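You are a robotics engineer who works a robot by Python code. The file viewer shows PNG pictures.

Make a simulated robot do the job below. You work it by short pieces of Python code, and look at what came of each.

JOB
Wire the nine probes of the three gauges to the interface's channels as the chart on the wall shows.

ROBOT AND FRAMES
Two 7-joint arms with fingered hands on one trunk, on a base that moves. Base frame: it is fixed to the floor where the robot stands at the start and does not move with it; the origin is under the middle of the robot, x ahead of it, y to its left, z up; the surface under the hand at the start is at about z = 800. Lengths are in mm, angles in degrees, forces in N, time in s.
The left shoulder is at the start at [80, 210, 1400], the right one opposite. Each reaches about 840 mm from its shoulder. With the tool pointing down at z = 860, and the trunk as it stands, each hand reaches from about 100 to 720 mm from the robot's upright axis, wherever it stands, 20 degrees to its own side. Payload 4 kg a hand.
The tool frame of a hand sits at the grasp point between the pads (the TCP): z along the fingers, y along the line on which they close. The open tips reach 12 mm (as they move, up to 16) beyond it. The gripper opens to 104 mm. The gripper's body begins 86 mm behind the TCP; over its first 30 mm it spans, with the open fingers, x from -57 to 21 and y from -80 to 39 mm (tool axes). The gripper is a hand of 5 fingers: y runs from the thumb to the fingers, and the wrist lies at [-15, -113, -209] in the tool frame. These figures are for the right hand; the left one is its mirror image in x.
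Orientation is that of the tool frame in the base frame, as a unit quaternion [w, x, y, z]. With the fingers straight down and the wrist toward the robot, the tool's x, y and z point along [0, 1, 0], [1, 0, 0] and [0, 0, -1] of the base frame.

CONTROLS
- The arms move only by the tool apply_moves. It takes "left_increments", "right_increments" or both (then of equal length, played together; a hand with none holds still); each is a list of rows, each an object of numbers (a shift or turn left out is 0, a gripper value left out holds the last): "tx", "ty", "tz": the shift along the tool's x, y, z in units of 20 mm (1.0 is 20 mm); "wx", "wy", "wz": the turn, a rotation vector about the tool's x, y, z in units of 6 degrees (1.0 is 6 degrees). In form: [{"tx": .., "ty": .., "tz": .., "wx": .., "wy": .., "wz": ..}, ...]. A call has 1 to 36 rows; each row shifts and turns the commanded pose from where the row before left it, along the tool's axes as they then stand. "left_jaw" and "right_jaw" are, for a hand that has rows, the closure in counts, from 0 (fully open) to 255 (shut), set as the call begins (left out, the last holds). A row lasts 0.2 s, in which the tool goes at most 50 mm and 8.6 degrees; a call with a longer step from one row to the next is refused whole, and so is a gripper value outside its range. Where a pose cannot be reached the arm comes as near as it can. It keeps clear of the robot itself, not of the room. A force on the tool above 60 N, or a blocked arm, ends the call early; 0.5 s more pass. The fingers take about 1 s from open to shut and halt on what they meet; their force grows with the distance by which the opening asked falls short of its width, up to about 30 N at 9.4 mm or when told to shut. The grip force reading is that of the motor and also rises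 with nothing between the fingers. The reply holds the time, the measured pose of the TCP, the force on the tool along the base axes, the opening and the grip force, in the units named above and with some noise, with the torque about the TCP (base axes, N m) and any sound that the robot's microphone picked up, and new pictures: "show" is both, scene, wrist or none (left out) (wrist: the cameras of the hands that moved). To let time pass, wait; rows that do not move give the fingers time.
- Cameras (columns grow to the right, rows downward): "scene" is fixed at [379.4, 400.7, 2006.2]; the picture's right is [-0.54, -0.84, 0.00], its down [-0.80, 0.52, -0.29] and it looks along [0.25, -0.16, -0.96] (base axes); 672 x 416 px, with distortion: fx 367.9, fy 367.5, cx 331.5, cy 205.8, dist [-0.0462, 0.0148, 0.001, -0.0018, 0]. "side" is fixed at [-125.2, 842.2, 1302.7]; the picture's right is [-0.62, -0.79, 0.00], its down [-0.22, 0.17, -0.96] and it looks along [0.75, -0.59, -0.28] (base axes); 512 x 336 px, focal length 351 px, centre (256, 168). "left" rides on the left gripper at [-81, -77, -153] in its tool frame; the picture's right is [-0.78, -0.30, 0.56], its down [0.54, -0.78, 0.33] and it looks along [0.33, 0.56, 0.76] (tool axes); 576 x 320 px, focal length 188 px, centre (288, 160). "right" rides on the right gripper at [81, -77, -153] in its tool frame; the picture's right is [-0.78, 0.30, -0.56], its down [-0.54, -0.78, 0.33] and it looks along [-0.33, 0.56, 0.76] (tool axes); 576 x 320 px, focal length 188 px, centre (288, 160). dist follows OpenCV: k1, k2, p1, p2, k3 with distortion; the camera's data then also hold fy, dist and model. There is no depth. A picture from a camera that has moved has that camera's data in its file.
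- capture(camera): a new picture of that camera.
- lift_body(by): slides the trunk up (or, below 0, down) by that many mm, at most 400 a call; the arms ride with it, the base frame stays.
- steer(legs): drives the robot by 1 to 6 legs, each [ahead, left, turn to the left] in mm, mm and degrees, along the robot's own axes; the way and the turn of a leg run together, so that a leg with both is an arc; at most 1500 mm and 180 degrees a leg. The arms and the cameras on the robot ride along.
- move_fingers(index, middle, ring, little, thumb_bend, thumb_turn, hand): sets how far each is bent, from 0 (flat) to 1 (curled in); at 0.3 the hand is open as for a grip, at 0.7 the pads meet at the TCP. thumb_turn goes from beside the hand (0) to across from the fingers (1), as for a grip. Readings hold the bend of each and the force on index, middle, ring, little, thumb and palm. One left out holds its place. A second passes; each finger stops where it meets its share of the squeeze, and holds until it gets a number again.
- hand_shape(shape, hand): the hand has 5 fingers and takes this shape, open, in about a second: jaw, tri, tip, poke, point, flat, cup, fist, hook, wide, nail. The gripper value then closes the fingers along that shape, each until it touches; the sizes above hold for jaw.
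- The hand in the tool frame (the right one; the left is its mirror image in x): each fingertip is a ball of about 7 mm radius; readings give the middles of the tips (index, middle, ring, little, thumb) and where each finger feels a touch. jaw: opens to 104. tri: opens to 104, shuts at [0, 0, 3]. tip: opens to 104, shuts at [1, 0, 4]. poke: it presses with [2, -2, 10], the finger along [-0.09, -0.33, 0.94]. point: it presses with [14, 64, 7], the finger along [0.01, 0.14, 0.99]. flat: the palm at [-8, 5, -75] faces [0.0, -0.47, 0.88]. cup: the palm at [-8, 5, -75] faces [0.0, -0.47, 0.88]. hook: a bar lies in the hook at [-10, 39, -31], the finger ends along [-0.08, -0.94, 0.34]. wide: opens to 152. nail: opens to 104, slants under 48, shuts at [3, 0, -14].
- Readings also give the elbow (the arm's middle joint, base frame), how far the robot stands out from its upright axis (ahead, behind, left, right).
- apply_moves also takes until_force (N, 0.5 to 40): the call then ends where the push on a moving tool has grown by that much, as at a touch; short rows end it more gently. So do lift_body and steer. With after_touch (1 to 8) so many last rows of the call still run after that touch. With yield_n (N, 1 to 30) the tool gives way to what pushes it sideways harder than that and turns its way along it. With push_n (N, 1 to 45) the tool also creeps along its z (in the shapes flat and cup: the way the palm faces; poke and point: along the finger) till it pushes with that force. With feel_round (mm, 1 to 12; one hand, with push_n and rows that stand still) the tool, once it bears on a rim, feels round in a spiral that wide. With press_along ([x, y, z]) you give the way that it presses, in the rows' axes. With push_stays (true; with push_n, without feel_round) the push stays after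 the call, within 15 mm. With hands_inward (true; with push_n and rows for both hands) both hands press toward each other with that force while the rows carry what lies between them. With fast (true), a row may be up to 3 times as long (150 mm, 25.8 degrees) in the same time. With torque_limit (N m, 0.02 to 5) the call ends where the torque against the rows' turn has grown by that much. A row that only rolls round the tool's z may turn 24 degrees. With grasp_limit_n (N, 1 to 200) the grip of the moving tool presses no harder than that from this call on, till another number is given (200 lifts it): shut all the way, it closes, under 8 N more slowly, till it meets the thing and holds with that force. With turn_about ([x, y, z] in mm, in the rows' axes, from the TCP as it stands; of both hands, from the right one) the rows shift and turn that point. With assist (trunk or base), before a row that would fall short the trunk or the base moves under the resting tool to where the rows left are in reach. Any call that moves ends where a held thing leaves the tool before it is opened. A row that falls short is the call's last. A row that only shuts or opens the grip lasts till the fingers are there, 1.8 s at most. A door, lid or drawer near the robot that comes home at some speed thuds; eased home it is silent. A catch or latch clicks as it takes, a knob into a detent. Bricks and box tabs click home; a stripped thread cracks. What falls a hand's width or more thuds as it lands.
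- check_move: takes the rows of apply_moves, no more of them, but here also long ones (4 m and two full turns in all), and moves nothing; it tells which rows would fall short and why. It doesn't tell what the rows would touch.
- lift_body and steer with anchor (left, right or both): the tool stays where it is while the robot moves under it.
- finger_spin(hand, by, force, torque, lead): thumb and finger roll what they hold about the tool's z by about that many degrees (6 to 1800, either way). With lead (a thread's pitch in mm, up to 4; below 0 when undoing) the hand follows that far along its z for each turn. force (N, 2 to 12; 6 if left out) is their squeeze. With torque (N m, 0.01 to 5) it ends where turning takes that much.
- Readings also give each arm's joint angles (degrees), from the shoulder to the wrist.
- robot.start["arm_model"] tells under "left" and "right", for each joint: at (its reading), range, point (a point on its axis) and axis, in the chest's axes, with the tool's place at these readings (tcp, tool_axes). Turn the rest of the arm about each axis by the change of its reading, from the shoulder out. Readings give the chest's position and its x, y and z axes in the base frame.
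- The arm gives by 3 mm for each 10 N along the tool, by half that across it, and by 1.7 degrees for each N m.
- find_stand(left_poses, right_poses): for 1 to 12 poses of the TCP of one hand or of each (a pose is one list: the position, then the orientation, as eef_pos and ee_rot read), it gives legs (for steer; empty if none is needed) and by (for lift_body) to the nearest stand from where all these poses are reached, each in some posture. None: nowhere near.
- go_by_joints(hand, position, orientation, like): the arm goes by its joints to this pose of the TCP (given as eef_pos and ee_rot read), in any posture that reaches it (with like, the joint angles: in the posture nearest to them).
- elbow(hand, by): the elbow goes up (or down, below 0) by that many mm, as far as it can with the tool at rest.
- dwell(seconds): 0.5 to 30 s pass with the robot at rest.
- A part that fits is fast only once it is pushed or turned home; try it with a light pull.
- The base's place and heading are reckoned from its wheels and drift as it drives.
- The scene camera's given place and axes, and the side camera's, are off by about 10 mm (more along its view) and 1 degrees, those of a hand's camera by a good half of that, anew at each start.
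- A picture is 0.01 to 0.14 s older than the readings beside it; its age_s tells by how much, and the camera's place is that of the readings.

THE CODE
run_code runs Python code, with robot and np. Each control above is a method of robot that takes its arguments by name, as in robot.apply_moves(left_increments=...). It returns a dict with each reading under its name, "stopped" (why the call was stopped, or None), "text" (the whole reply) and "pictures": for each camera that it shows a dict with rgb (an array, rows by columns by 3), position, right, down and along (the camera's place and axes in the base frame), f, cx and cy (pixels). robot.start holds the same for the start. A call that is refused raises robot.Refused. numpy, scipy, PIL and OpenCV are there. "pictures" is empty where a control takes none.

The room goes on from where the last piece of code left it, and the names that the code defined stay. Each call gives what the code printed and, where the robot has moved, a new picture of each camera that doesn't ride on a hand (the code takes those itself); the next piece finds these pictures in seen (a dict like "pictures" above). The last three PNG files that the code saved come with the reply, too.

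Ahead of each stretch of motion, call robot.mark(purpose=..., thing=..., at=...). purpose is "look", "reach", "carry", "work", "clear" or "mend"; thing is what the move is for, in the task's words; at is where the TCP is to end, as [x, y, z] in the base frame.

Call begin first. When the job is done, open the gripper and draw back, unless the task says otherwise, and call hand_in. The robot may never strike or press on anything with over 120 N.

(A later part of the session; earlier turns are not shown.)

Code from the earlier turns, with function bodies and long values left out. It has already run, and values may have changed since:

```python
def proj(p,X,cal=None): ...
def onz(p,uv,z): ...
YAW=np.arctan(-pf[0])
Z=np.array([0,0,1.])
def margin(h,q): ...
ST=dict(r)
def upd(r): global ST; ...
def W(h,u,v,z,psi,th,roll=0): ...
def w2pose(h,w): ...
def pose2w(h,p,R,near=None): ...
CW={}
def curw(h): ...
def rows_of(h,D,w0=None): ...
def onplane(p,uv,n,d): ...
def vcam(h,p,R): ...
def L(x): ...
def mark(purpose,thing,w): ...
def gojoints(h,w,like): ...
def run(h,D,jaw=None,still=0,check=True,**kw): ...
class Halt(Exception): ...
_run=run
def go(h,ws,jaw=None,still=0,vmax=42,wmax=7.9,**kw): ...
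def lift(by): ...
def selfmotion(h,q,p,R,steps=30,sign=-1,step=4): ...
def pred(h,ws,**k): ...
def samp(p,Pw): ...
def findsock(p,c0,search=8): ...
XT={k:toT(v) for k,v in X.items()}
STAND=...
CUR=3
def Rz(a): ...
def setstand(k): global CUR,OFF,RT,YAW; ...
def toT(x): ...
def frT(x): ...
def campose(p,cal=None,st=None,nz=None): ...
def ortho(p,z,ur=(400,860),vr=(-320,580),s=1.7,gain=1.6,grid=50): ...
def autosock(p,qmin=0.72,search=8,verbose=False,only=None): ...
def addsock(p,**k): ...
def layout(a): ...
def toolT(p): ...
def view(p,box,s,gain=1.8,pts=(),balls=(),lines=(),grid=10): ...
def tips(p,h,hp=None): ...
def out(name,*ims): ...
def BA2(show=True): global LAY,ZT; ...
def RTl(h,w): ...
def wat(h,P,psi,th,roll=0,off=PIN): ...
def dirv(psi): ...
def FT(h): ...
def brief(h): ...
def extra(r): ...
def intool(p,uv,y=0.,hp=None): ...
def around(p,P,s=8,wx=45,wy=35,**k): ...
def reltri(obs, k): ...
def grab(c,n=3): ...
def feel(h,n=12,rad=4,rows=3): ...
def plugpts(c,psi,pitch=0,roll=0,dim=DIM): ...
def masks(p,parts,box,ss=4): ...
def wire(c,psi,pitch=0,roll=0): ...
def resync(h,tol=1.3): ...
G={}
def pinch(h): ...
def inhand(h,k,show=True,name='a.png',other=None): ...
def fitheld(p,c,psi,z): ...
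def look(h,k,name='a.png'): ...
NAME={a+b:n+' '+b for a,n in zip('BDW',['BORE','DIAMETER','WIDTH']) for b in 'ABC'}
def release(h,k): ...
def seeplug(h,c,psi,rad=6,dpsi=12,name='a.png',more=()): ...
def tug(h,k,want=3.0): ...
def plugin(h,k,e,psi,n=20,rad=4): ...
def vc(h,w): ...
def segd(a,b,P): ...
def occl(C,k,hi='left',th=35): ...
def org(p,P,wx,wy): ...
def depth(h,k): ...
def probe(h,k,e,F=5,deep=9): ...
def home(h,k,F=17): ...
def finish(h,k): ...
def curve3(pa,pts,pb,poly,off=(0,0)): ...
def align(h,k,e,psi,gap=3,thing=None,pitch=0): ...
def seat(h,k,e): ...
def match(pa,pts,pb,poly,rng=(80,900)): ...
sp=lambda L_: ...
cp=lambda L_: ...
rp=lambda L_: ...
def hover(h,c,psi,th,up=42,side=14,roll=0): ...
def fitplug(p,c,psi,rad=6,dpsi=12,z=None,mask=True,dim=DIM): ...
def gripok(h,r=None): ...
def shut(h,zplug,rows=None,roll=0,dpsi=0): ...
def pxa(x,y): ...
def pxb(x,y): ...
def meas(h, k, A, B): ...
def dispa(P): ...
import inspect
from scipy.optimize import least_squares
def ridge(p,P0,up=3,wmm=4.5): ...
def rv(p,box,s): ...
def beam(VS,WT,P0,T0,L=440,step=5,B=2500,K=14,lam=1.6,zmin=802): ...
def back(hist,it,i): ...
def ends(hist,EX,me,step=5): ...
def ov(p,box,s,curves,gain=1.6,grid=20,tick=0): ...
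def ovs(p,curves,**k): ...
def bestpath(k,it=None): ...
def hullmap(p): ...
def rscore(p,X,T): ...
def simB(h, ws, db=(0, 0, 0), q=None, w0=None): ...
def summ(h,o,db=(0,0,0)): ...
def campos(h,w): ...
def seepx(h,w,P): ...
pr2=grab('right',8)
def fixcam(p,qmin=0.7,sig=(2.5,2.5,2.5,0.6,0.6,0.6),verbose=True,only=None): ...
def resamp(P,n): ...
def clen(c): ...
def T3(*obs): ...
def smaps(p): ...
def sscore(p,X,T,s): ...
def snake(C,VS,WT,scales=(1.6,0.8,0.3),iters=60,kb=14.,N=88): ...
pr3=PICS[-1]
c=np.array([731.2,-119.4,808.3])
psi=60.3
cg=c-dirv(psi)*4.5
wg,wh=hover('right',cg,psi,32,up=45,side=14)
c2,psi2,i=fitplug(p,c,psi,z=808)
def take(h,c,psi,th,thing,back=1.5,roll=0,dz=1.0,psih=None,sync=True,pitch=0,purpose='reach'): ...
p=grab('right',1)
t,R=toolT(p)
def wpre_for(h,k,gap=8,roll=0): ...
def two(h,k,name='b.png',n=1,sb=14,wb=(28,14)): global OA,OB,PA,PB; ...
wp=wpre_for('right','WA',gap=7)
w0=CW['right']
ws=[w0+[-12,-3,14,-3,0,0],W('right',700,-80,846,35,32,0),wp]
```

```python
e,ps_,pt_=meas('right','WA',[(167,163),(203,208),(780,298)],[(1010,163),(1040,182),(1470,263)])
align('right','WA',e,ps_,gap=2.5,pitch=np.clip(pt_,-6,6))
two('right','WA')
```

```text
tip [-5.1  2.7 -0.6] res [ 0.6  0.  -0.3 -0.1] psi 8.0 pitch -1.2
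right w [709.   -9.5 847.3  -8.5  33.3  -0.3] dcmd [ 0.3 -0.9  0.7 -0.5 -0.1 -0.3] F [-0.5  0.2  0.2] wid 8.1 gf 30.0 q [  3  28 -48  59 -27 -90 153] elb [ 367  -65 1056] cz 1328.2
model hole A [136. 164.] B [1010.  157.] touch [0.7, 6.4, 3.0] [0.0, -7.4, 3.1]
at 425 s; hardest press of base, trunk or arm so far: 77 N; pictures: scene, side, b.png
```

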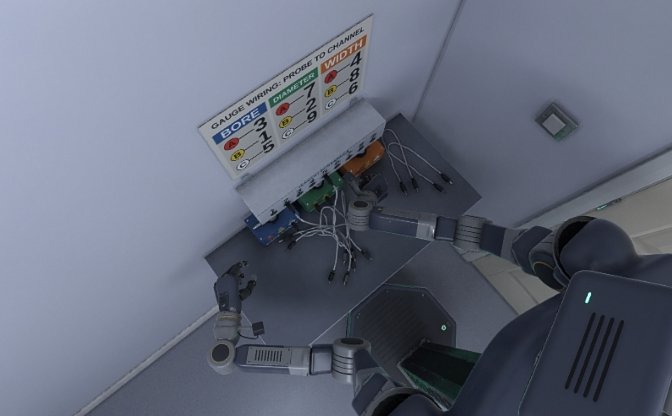

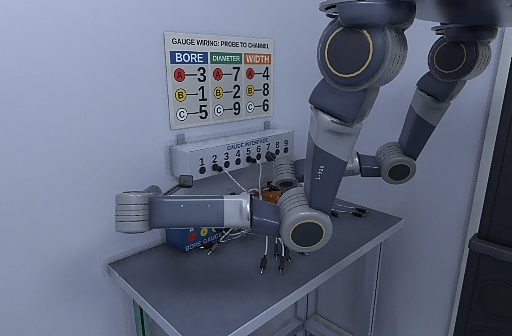

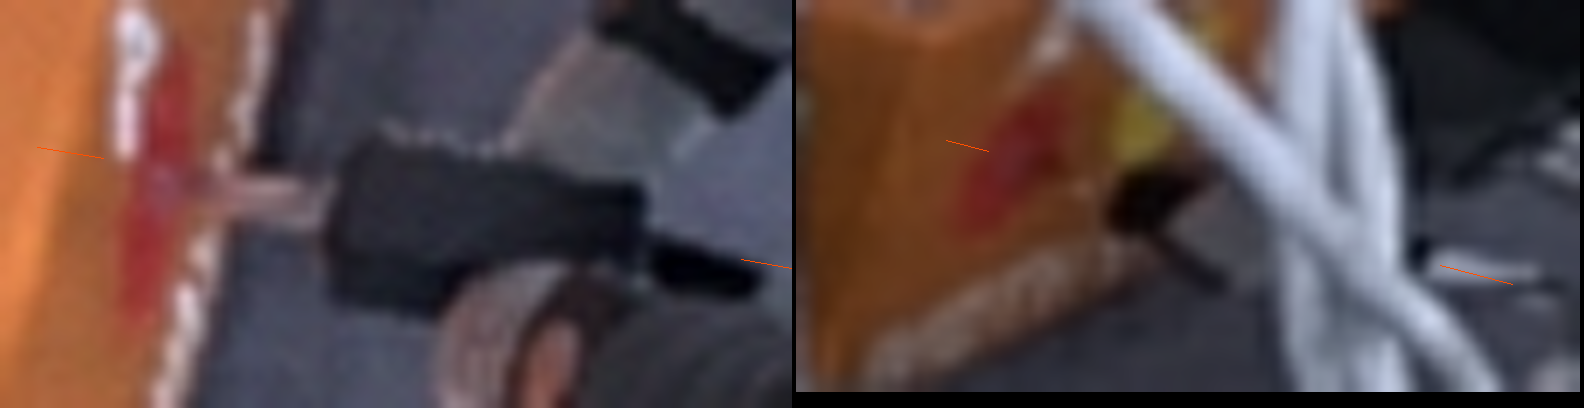

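```python
e,ps_,pt_=meas('right','WA',[(160,188),(178,187),(755,275)],[(1010,163),(1025,178),(1430,260)])
e=np.array(e); e[1:]*=0.7
dep,r=probe('right','WA',e,F=7)
two('right','WA')
```

```text
tip [-1.3 -1.9 -2.8] res [ 0.4 -0.1 -0.3 -0. ] psi -1.9 pitch -4.5
right w [717.6  -8.5 849.7  -8.5  33.   -0.3] dcmd [-1.3 -1.2  1.1 -0.5 -0.3 -0.3] F [-5.8 -0.8 -0.8] wid 8.2 gf 30.1 q [  2  29 -47  57 -26 -90 152] elb [ 377  -64 1058] cz 1327.7
probe: tip depth 7.2 free 29.3
model hole A [137. 163.] B [1013.  157.] touch [1.0, 7.2, 2.1] [-1.3, -6.3, 1.3]
at 427 s; hardest press of base, trunk or arm so far: 77 N; pictures: scene, side, b.png
```

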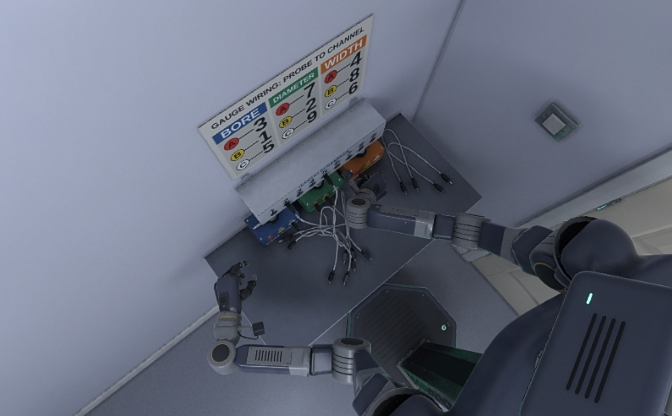

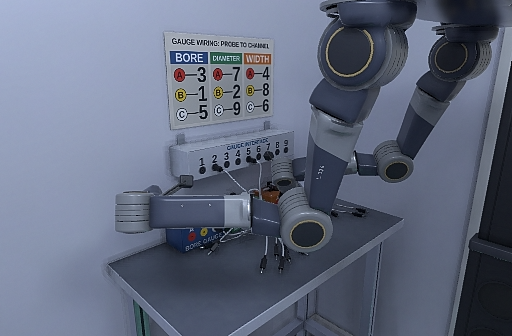

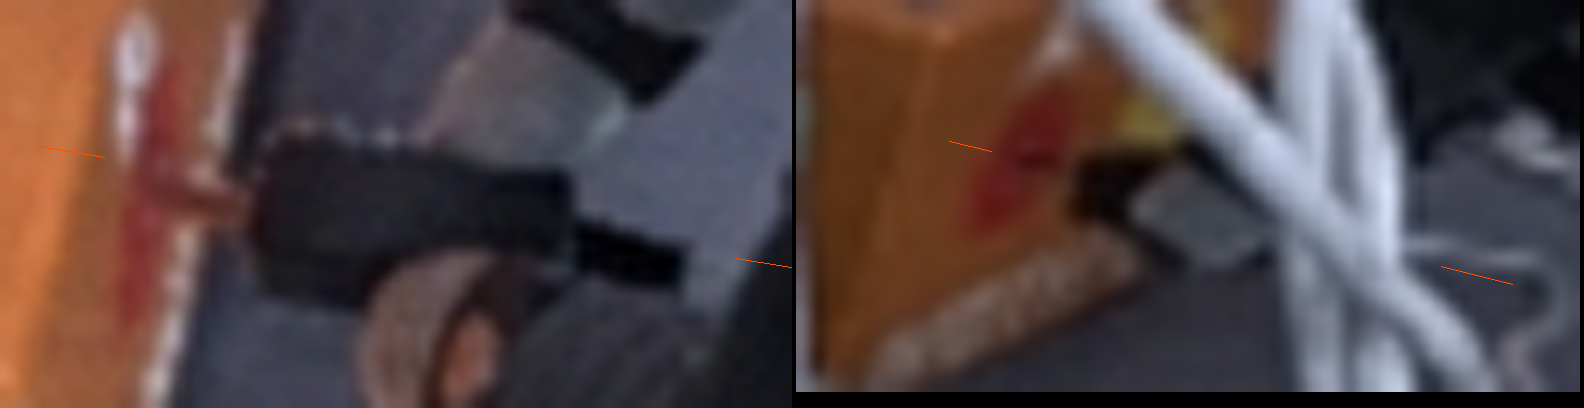

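```python
def finish(h,k,tot=21):
    if not home(h,k,F=float(np.clip(tot+FT(h)[0],8,20))): two(h,k); raise Halt('no snap')
    tug(h,k); p=grab(h,1); release(h,k); return around(p,XT[k]+[-14,0,0],6,34,24,gain=2.4,grid=0)
im=finish('right','WA')
pl=grab('left',3); ps=grab('scene',4)
out('a.png',im,view(pl,(340,40,576,320),3,gain=1.4,grid=0))
```

```text
> heard: snap
right w [730.9  -8.9 847.5  -8.7  32.7  -0.4] dcmd [-8.1 -1.6 -1.1 -0.7 -0.7 -0.4] F [-16.6  -1.5   0.7] wid 7.7 gf 30.3 q [ -1  32 -46  52 -24 -88 153] elb [ 393  -58 1067] cz 1329.0
home: pinch at -17.9 F [-16.6  -1.5   0.7]
right w [728.2  -8.  848.3  -8.4  33.2  -0.2] dcmd [ 0.8 -0.7 -0.3 -0.4 -0.1 -0.2] F [ 2.  -1.7 -4.1] wid 7.3 gf 29.7 q [  1  31 -49  54 -24 -89 154] elb [ 386  -64 1064] cz 1328.4
tug 11.6 F 2.0 moved -2.6
released 23.9 [ 0.1 -0.2  0.3] None
at 433 s; hardest press of base, trunk or arm so far: 77 N; pictures: scene, side, a.png
```

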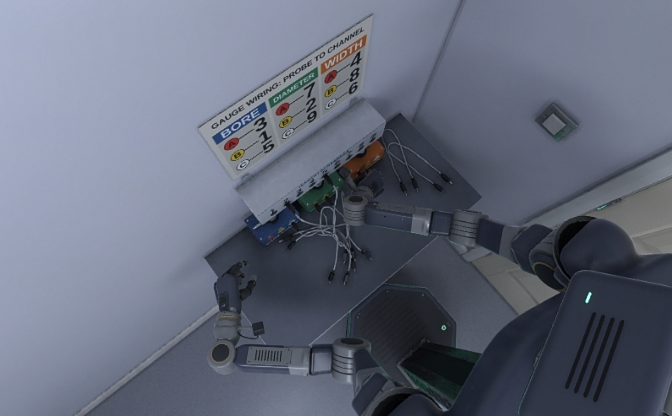

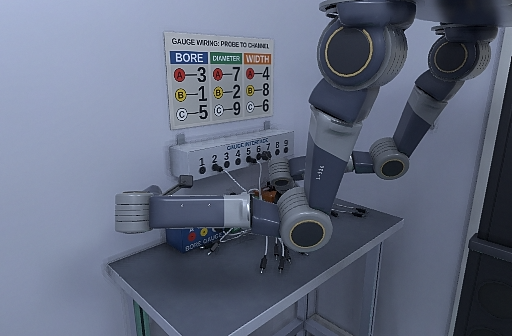

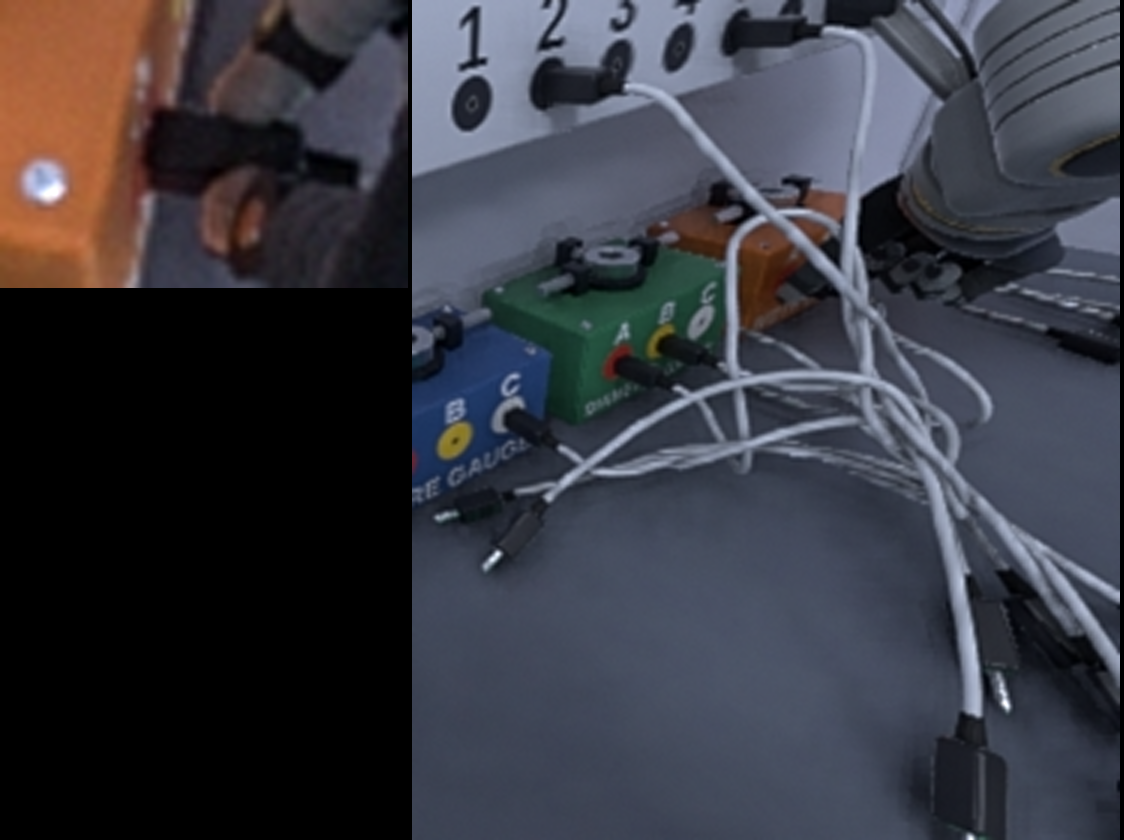

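```python
resync('right'); w0=CW['right']
w1=W('right',585,45,900,100,25,-5)
ws=[w0+[-14,0,22,0,0,0],W('right',660,0,905,35,30,0),w1]
pred('right',ws); mark('reach','other plug of the WIDTH A lead',W('right',520,150,815,190,15,0))
go('right',ws,jaw=198)
pr5=grab('right',6); fixcam(pr5,qmin=0.55); pl5=grab('left',6); fixcam(pl5); ps5=grab('scene',10)
out('a.png',view(pr5,(40,0,340,290),4.8,gain=1.9,grid=20)); out('b.png',ortho(ps5,812,ur=(450,790),vr=(-60,380),s=3,gain=1.6))
```

```text
pred right n 16 q [ 23.2  -8.4 -13.4 101.6  35.9 -62.1 -21. ] err 0.0 minmargin 23 elb [ 181.8  -26.  1034.8] elb vmin -71 elb zmin 1028 wrist [ 475.6  -77.9 1072.6]
right w [586.6  45.9 901.3 100.   24.9  -5.2] dcmd [ 1.6  0.9  1.3  0.  -0.1 -0.2] F [-0.9  0.4  0.2] wid 21.8 gf 0.0 q [ 32  -9 -21 102  35 -63 -22] elb [ 180  -18 1034] cz 1329.0
right 8 nz [-0.2 -0.   0.4  0.1  0.1 -0.1] rms 0.07
left 9 nz [ 0.2  0.1  1.3 -0.   0.1  0.1] rms 0.12
at 437 s; hardest press of base, trunk or arm so far: 77 N; pictures: scene, side, a.png, b.png
```

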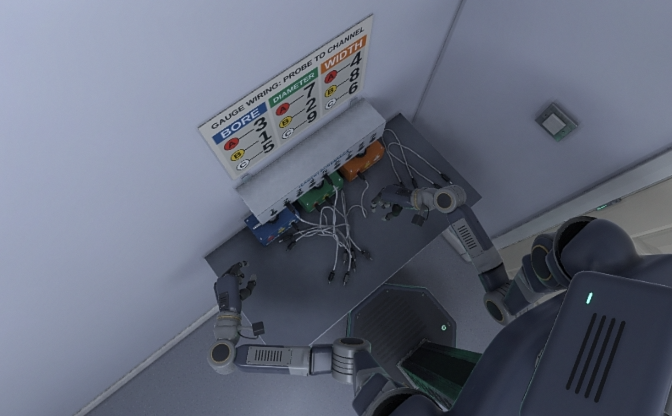

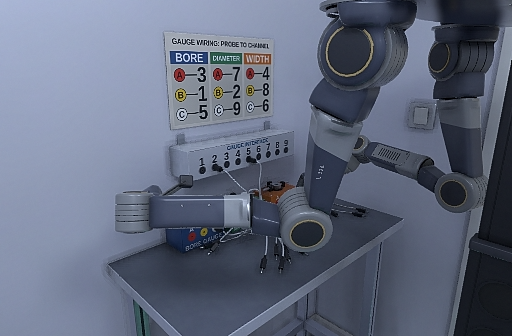

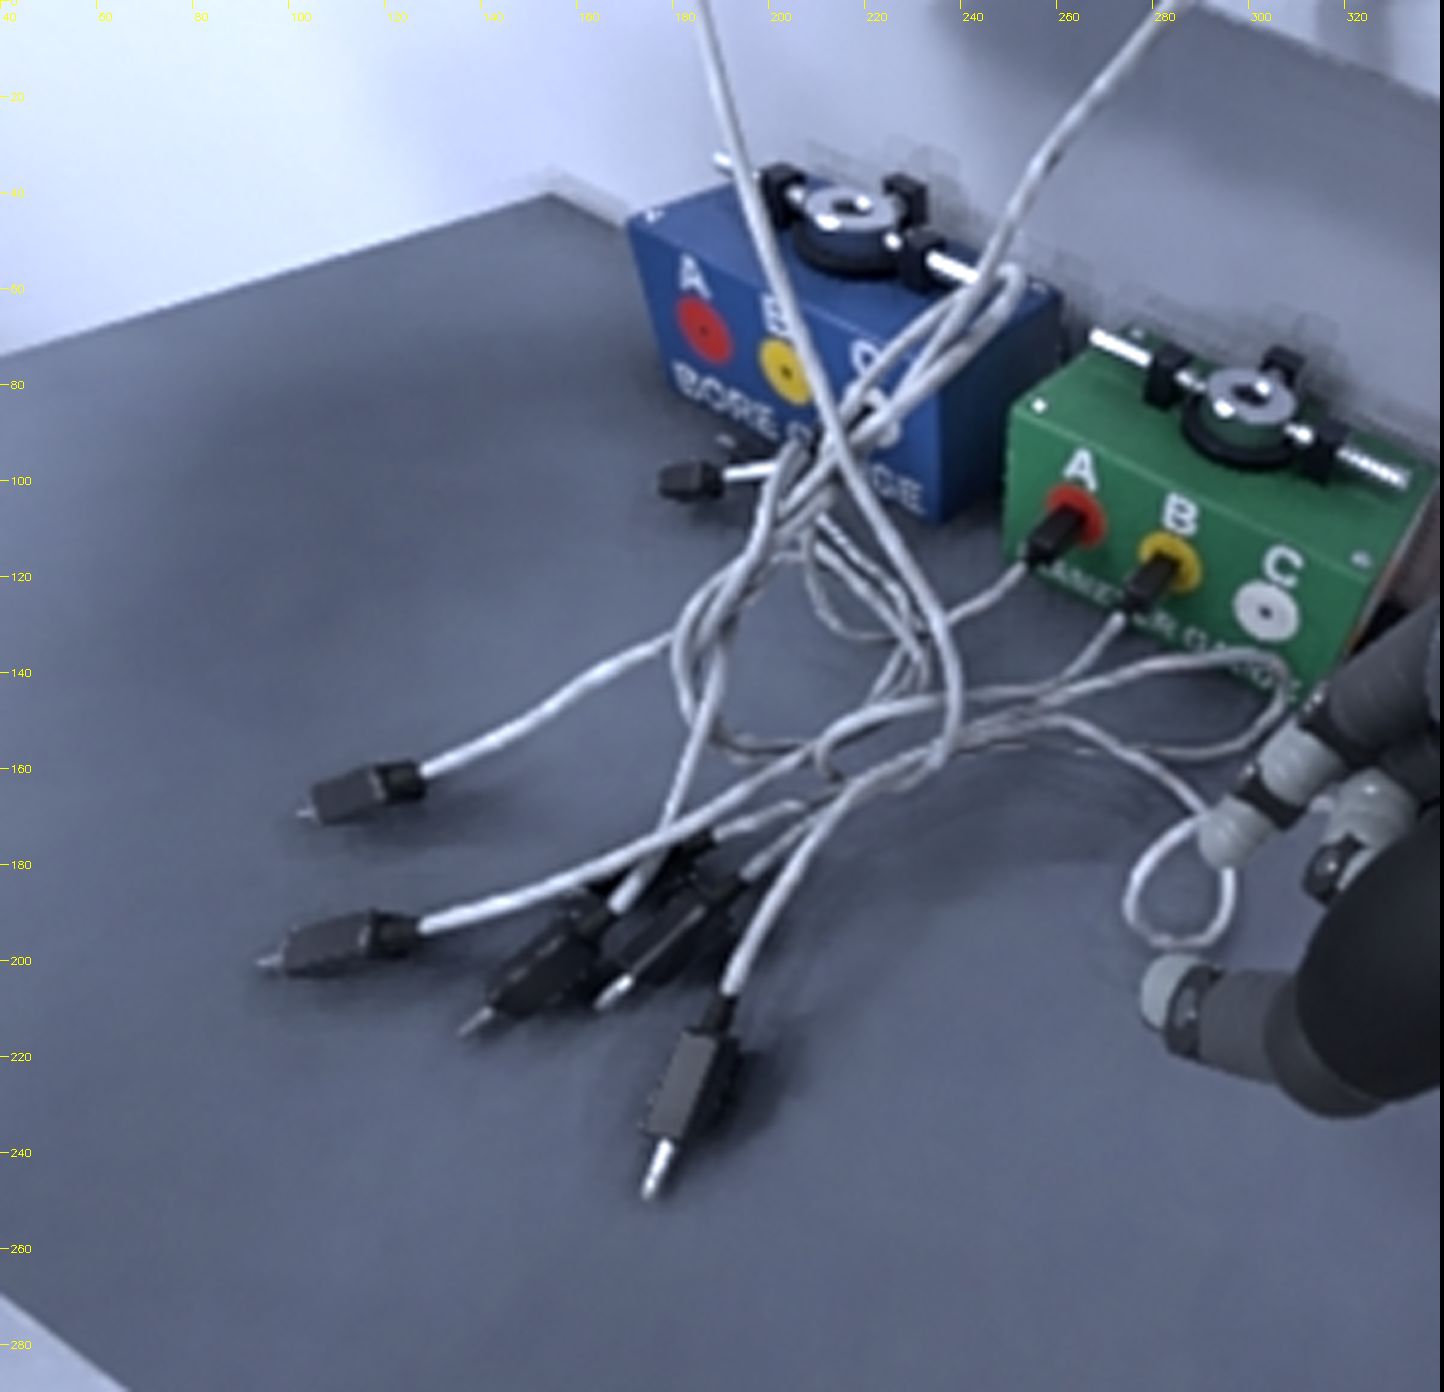

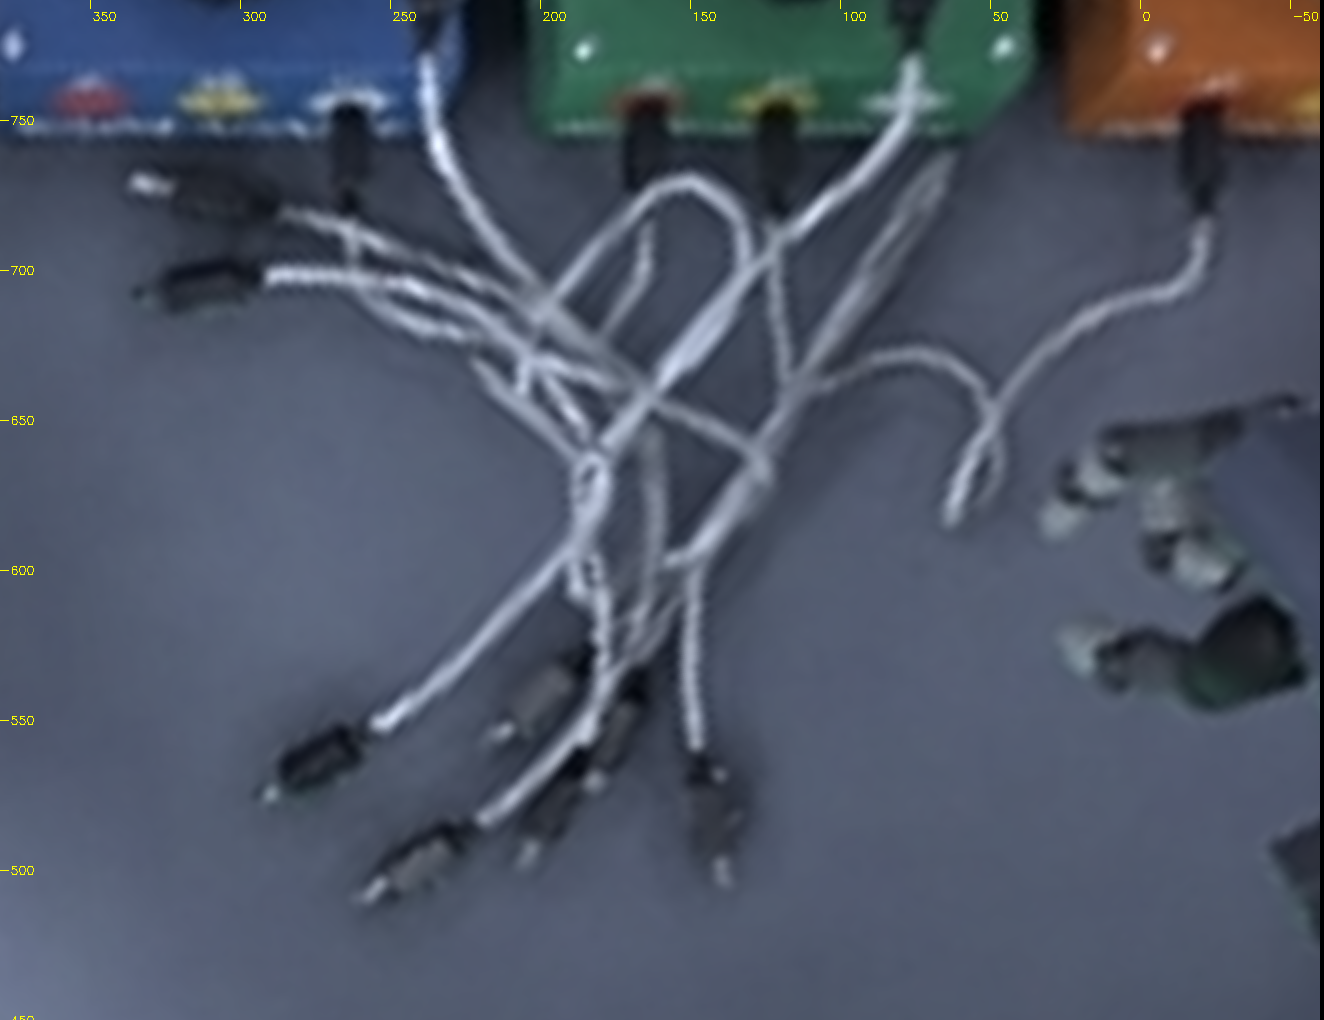

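```python
out('a.png',view(pr5,(165,50,275,180),11,gain=1.9,grid=10)); out('b.png',view(pl5,(430,120,550,240),11,gain=1.4,grid=10)); out('c.png',view(ps5,(305,195,375,275),17,gain=1.6,grid=5))
```

```text
at 437 s; hardest press of base, trunk or arm so far: 77 N; pictures: a.png, b.png, c.png
```

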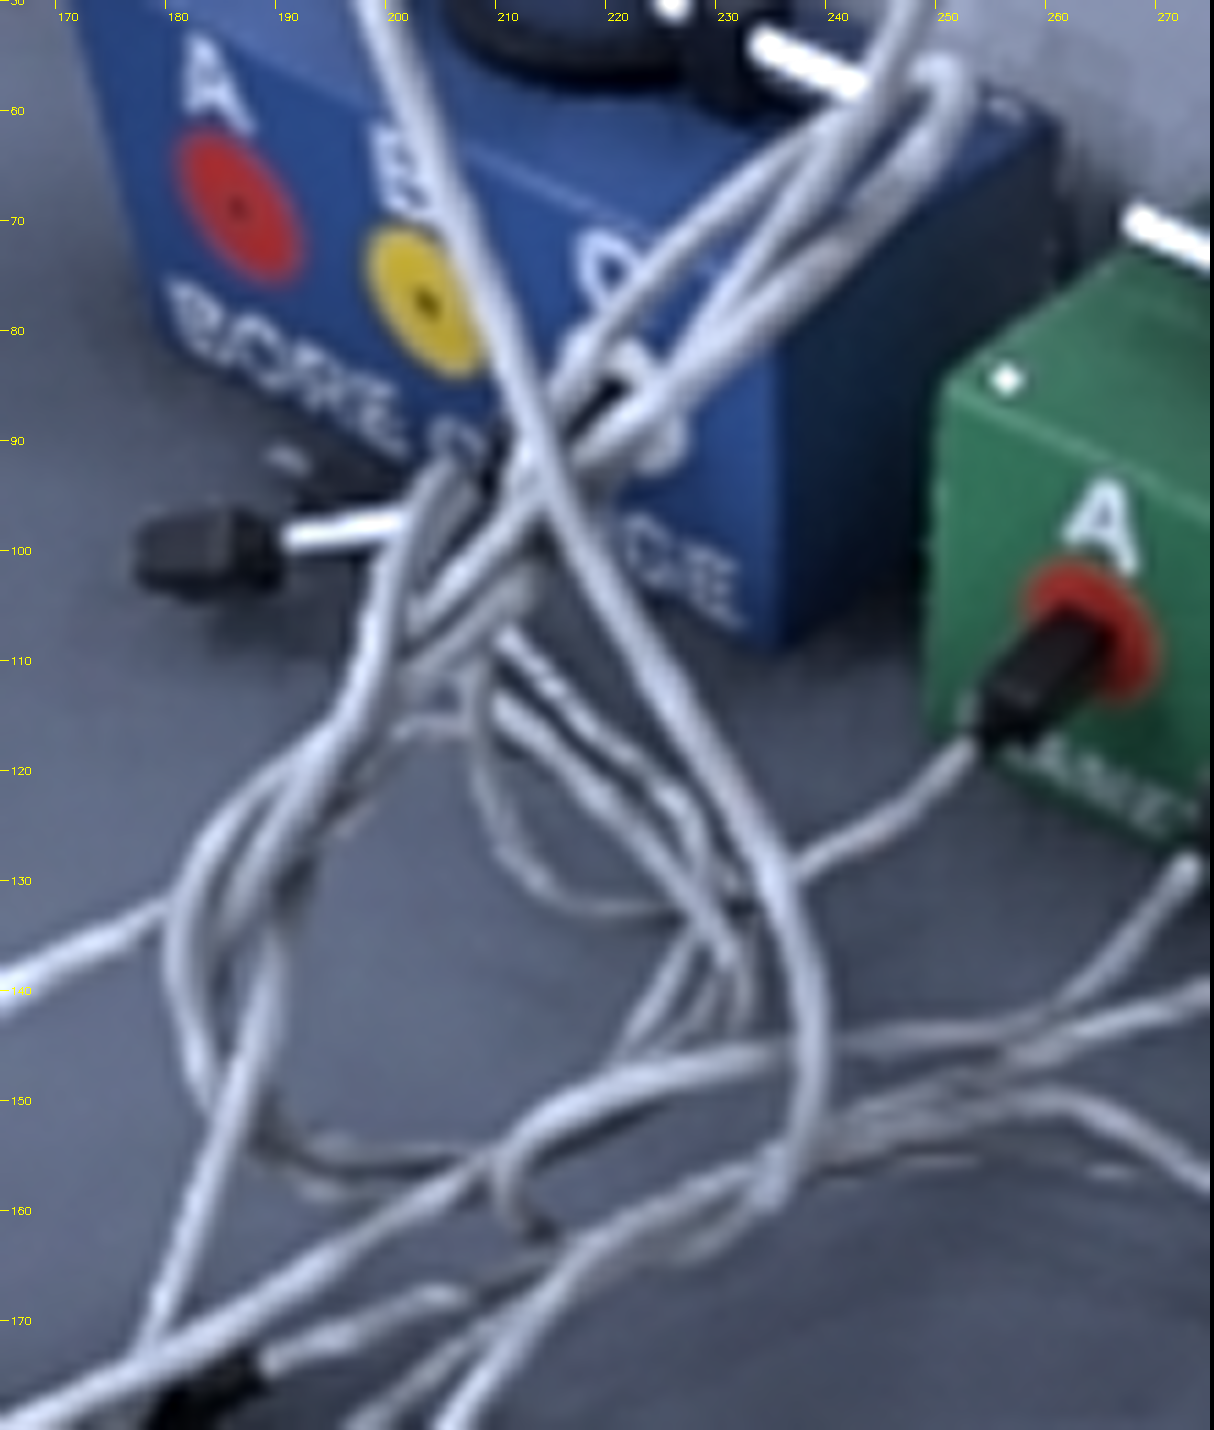

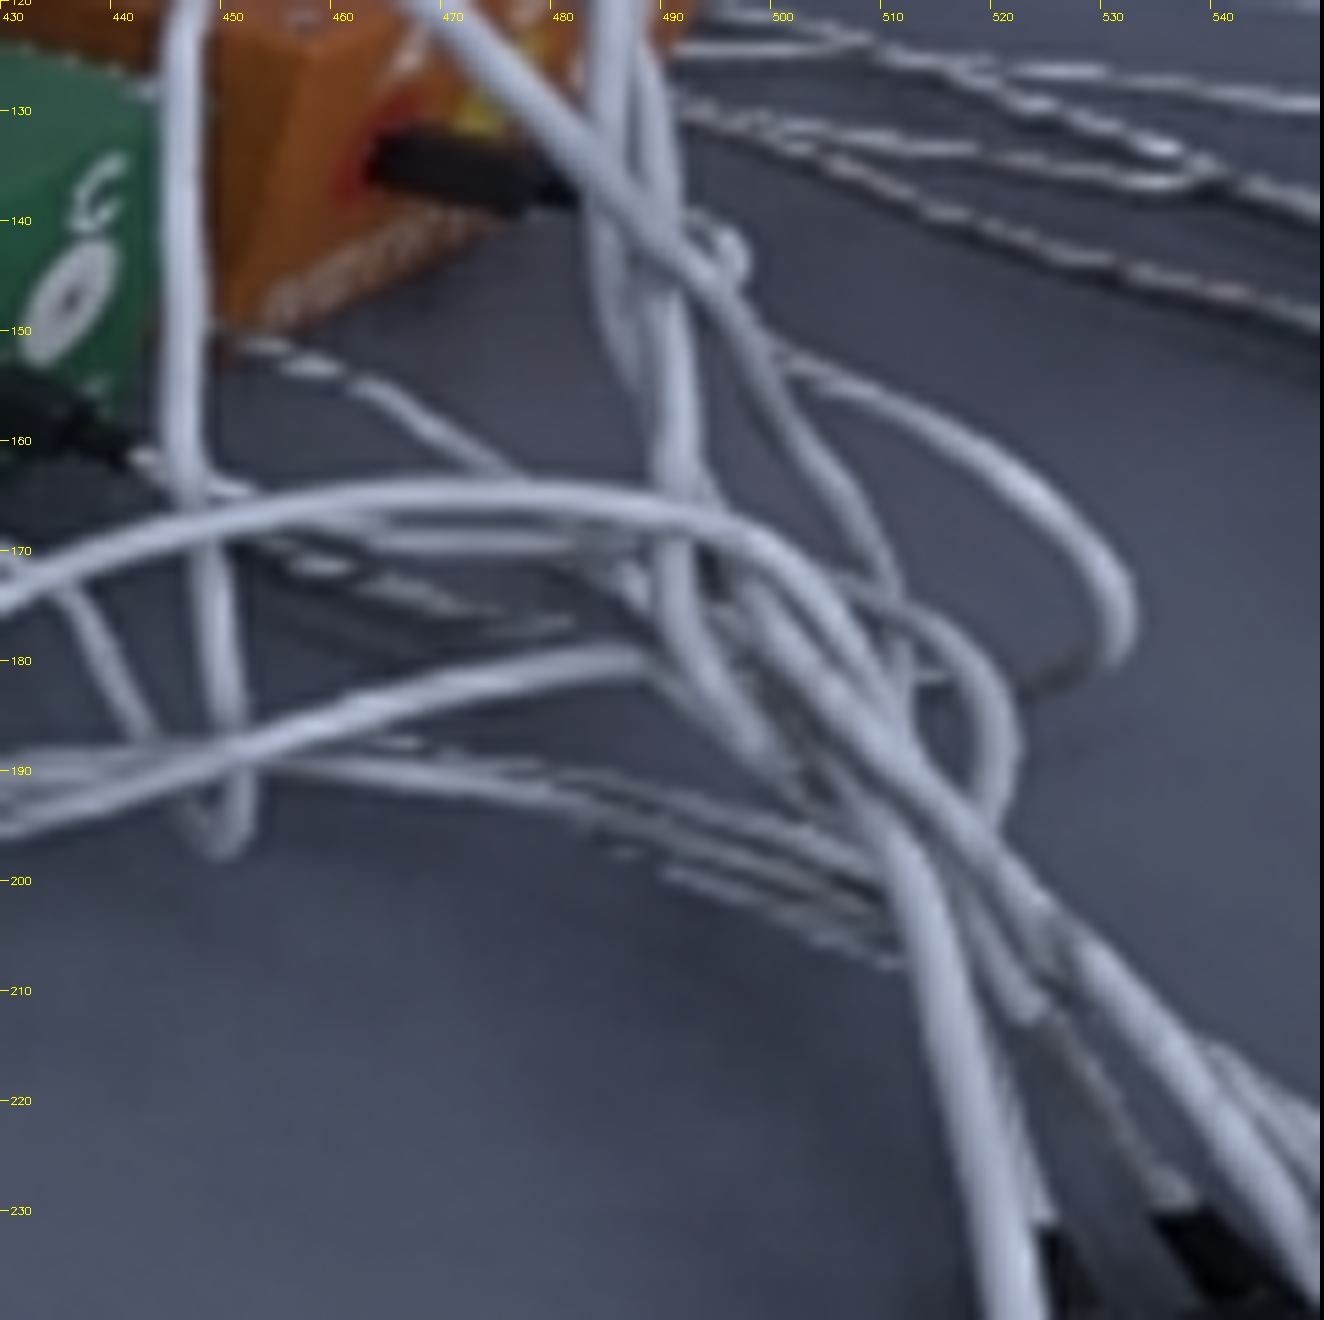

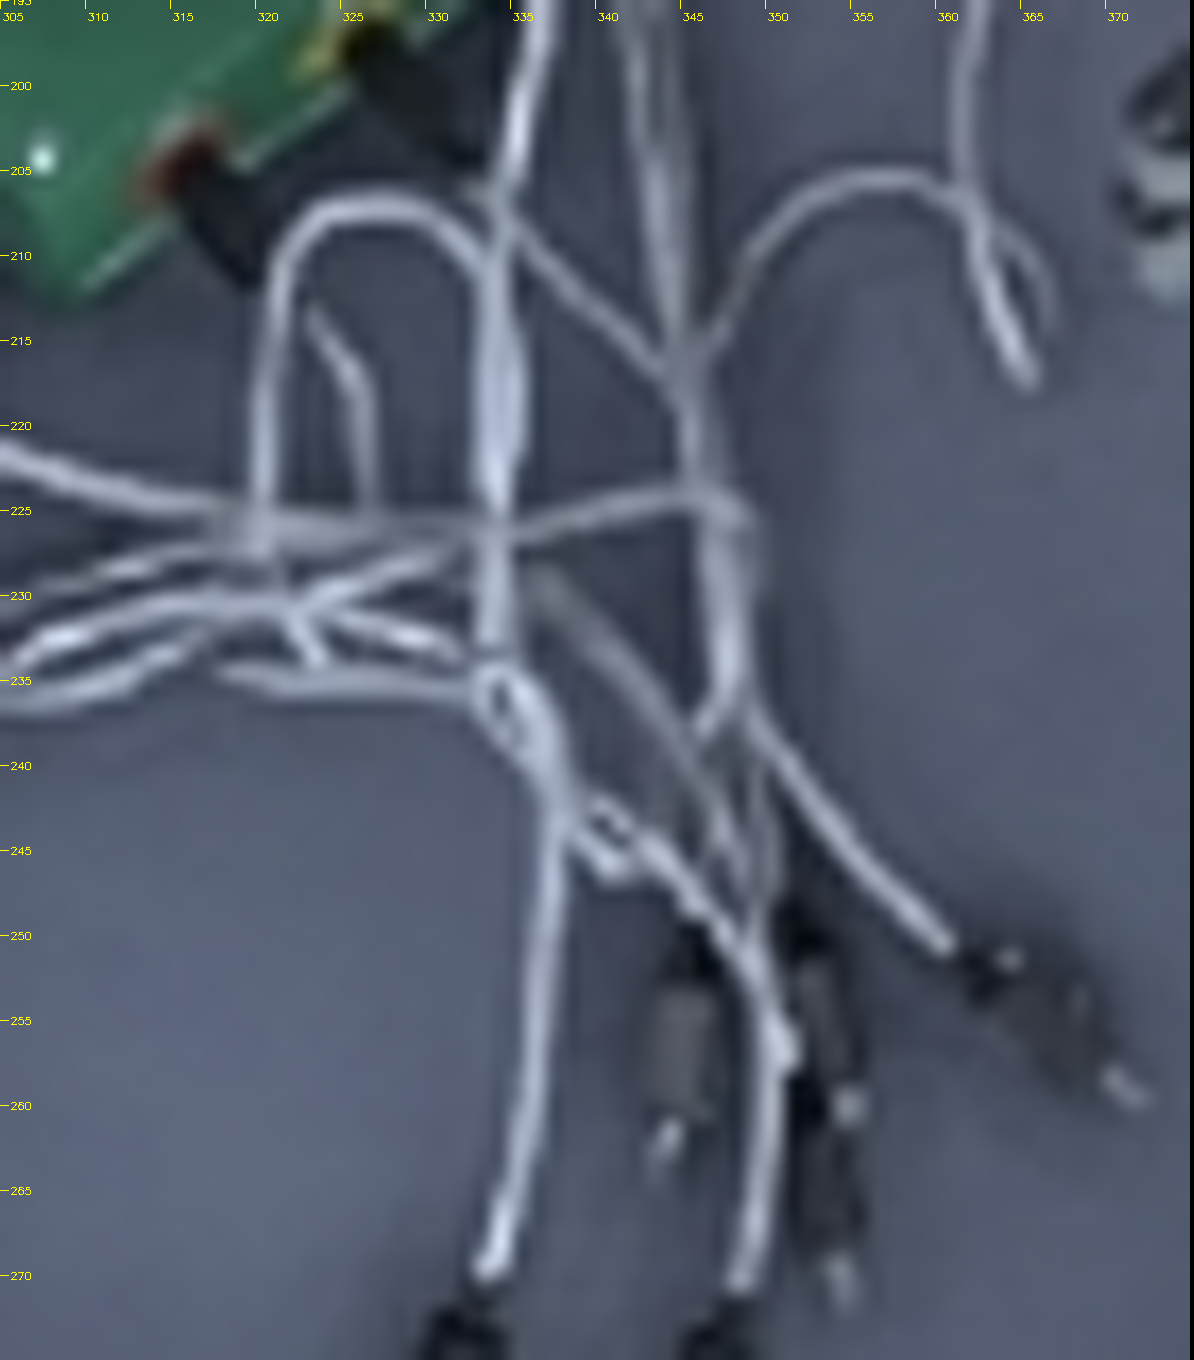

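```python
print('cabinet',onz(pr3,(371,74),0),onz(pr3,(474,90),0), 'rack',onz(pr3,(340,77),0),onz(pr3,(221,18),0),onz(pr3,(115,66),0),onz(pr3,(82,174),0))
print(T3((pr2,(46,105)),(pr3,(474,90))))
e=T3((pr5,(190.7,99)),(pl5,(384,206.5)),(ps5,(296.5,241.5)))
out('a.png',view(pl5,(340,185,410,245),10,gain=1.8,grid=10),view(ps5,(275,225,310,260),16,gain=1.8,grid=5),view(pr5,(165,80,215,115),12,gain=2.2,grid=10))
for db in [(-70,280,0),(-100,300,0),(-50,240,0)]:
    d=np.array([*db,0,0,0.]); cur=CW['right']+d
    seq=[[W('right',690,312,830,95,5,0)],[W('right',600,330,900,120,30,0),W('right',414,343,900,140,38,0)],[W('right',321,464,900,135,38,0)],[W('right',290,570,900,120,38,0)],[W('right',500,450,900,60,38,0),W('right',730,350,846,0,38,0)],[W('right',650,300,1000,0,30,0),W('right',730,216,1035,0,30,0)]]
    q=None; w0=CW['right']; print(db)
    for ws in seq:
        o=simB('right',ws,db,q=q,w0=w0); q=o[-1][0]; w0=ws[-1]-d; print('  ',ws[-1][:3],summ('right',o,db),'wrist',np.round(o[-1][3]+db))
```

```text
cabinet [  30.5 1928.5    0. ] [ 899.5 2434.2    0. ] rack [-166.5 1647.5    0. ] [-2033.9  1663.      0. ] [-1760.8   247.8     0. ] [-717.4 -363.3    0. ]
[ 522.5  -61.9 1039. ] [np.float64(30.1), np.float64(70.4)]
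[ 522.5  -61.9 1039. ]
[693.1 292.6 829.5] [np.float64(0.0), np.float64(1.2), np.float64(0.5)]
(-70, 280, 0)
   [690. 312. 830.] q[14, 28, -32, 59, 13, -46, 11] err0 m57/49 elb[289, 194, 1055] wrist [ 580.  269. 1037.]
   [414. 343. 900.] q[47, 2, -34, 90, 51, -100, -44] err0 m15/15 elb[157, 232, 1029] wrist [ 449.  166. 1056.]
   [321. 464. 900.] q[33, -26, -31, 107, 38, -84, -41] err0 m31/16 elb[40, 306, 1068] wrist [ 340.  284. 1056.]
   [290. 570. 900.] q[26, -41, -44, 106, 23, -51, -24] err0 m25/25 elb[-22, 310, 1112] wrist [ 262.  391. 1056.]
   [730. 350. 846.] q[105, -38, -99, 53, -88, -47, 131] err150 m2/2 elb[198, 415, 1092] wrist [473. 479. 986.]
   [ 730.  216. 1035.] q[105, -64, -81, 94, -103, -34, 100] err129 m2/2 elb[221, 500, 1201] wrist [ 491.  370. 1174.]
(-100, 300, 0)
   [690. 312. 830.] q[13, 34, -31, 50, 18, -43, 7] err0 m48/48 elb[287, 210, 1070] wrist [ 580.  269. 1037.]
   [414. 343. 900.] q[48, 9, -37, 83, 56, -99, -43] err0 m16/16 elb[154, 221, 1030] wrist [ 449.  166. 1056.]
   [321. 464. 900.] q[39, -20, -34, 104, 40, -88, -40] err0 m27/17 elb[42, 320, 1053] wrist [ 340.  284. 1056.]
   [290. 570. 900.] q[30, -37, -43, 106, 26, -57, -25] err0 m29/29 elb[-31, 337, 1097] wrist [ 262.  391. 1056.]
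   [730. 350. 846.] q[105, -35, -101, 54, 98, 46, -53] err186 m2/2 elb[165, 423, 1082] wrist [441. 486. 981.]
   [ 730.  216. 1035.] q[105, -57, -85, 84, 98, 50, -110] err239 m2/2 elb[186, 503, 1169] wrist [ 474.  422. 1139.]
(-50, 240, 0)
   [690. 312. 830.] q[11, 25, -35, 62, 7, -47, 20] err0 m60/48 elb[299, 161, 1050] wrist [ 580.  269. 1037.]
   [414. 343. 900.] q[41, -5, -33, 95, 48, -97, -42] err0 m18/18 elb[153, 212, 1031] wrist [ 449.  166. 1056.]
   [321. 464. 900.] q[27, -29, -35, 107, 35, -76, -36] err0 m37/20 elb[42, 254, 1075] wrist [ 340.  284. 1056.]
   [290. 570. 900.] q[24, -41, -51, 102, 15, -44, -14] err0 m25/25 elb[-4, 261, 1110] wrist [ 262.  391. 1056.]
   [730. 350. 846.] q[105, -43, -92, 53, -103, -46, 140] err93 m2/2 elb[224, 397, 1110] wrist [497. 448. 996.]
   [ 730.  216. 1035.] q[105, -64, -84, 90, -103, -40, 101] err75 m2/2 elb[241, 460, 1200] wrist [ 520.  351. 1180.]
at 437 s; hardest press of base, trunk or arm so far: 77 N; pictures: a.png
```

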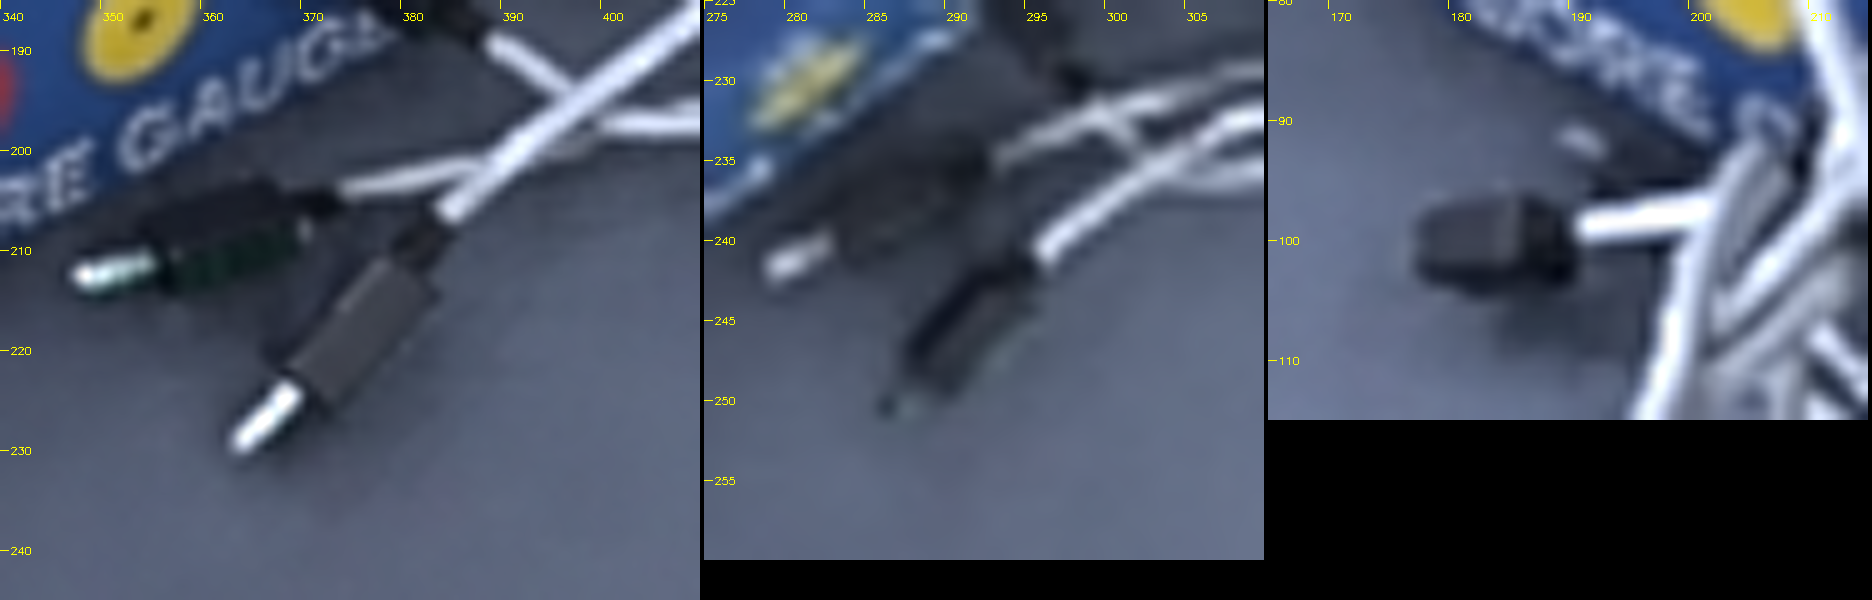

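```python
def basepos():
    x,y,hd=ST['robot x, y, heading']; return toT(np.array([x,y,0.]))[:2], hd-np.degrees(YAW)
def drive(du,dv,**kw):
    global CUR
    old={h:curw(h) for h in CW}; r=upd(robot.steer(legs=[[du,dv,0]],**kw)); extra(r)
    k=max(STAND)+1; STAND[k]=STAND[CUR].copy(); setstand(k)
    for h in CW: CW[h]=curw(h); brief(h)
    print('base',basepos())
    if r['stopped']: raise Halt(r['stopped'])
def restand(pics,qmin=0.7):
    # fit the present stand to the sockets seen in the pictures
    ob=[]
    for p in pics:
        p['nz']=np.zeros(6); o=autosock(p,qmin=qmin,search=12,verbose=True); ob.append((p,np.array([XT[k] for k in o]),np.array([o[k][0] for k in o])))
    s0=STAND[CUR].copy(); old={h:w2pose(h,CW[h]) for h in CW}
    def f(x):
        STAND[CUR]=s0+x[:3]; r=[x[:3]/[.5,8,8]]
        for i,(p,X,U) in enumerate(ob):
            p['nz']=x[3+6*i:9+6*i]; r.append(p['nz']/[.8,.8,.8,.15,.15,.15])
            if len(X): r.append(((proj(p,X)-U)/0.3).ravel())
        return np.concatenate(r)
    s=least_squares(f,np.zeros(3+6*len(ob)),loss='soft_l1'); f(s.x); setstand(CUR)
    for h in CW: CW[h]=pose2w(h,*old[h],CW[h])
    print('stand',STAND[CUR],'change',s.x[:3],'nz',[np.round(p['nz'],1) for p,_,_ in ob])
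print(basepos())
mark('reach','plug of the top loose lead on the left',W('right',692,312,818,95,5,-25))
go('right',[W('right',575,40,990,98,15,-10)])
drive(-70,280)
pl=grab('left',3); p=grab('right',3); restand([pl,p])
out('a.png',view(p,(0,0,576,320),2.5,gain=1.7,grid=0)); out('b.png',view(pl,(0,0,576,320),2.5,gain=1.3,grid=0))
```

```text
(array([159.7, 165.3]), np.float64(0.4400160594182667))
right w [577.4  40.3 990.9  97.5  14.8  -9.8] dcmd [ 2.4  0.3  0.9 -0.5 -0.2  0.2] F [-0.1  0.2  1. ] wid 21.8 gf 0.0 q [ 32 -12 -27 122  18 -68 -11] elb [ 173  -11 1038] cz 1329.5
left w [608.9 725.3 960.5 -99.8  33.1  25.3] dcmd [0. 0. 0. 0. 0. 0.] F [-0.6 -0.2 -0.4] wid 27.2 gf 0.0 q [ 10  20  41  75  56 -87 -57] elb [ 262  650 1042] cz 1328.8
right w [508.5 313.7 990.8  97.5  14.8  -9.8] dcmd [0. 0. 0. 0. 0. 0.] F [ 0.4 -1.1 -0.3] wid 21.8 gf 0.1 q [ 32 -12 -27 122  18 -68 -11] elb [ 102  263 1040] cz 1328.8
base (array([ 92.9, 437.2]), np.float64(-0.059983940581733286))
left I1(-2.5 0.2)
right I1(-5.1 1.0) I2(-5.5 0.3) I3(-4.7 0.9) I4(-4.7 0.8) I5(-5.2 0.4) I6(-5.0 0.6) I7(-4.9 0.5) I8(-4.9 0.3) BA(-4.9 1.1)
stand [  5.8 -10.1  -1.9] change [-0.1  0.7 -3.6] nz [array([ 0.1,  0. , -0.1,  0. ,  0. ,  0. ]), array([-0.2,  0.1,  0.3, -0. , -0. , -0. ])]
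at 440 s; hardest press of base, trunk or arm so far: 77 N; pictures: scene, side, a.png, b.png
```

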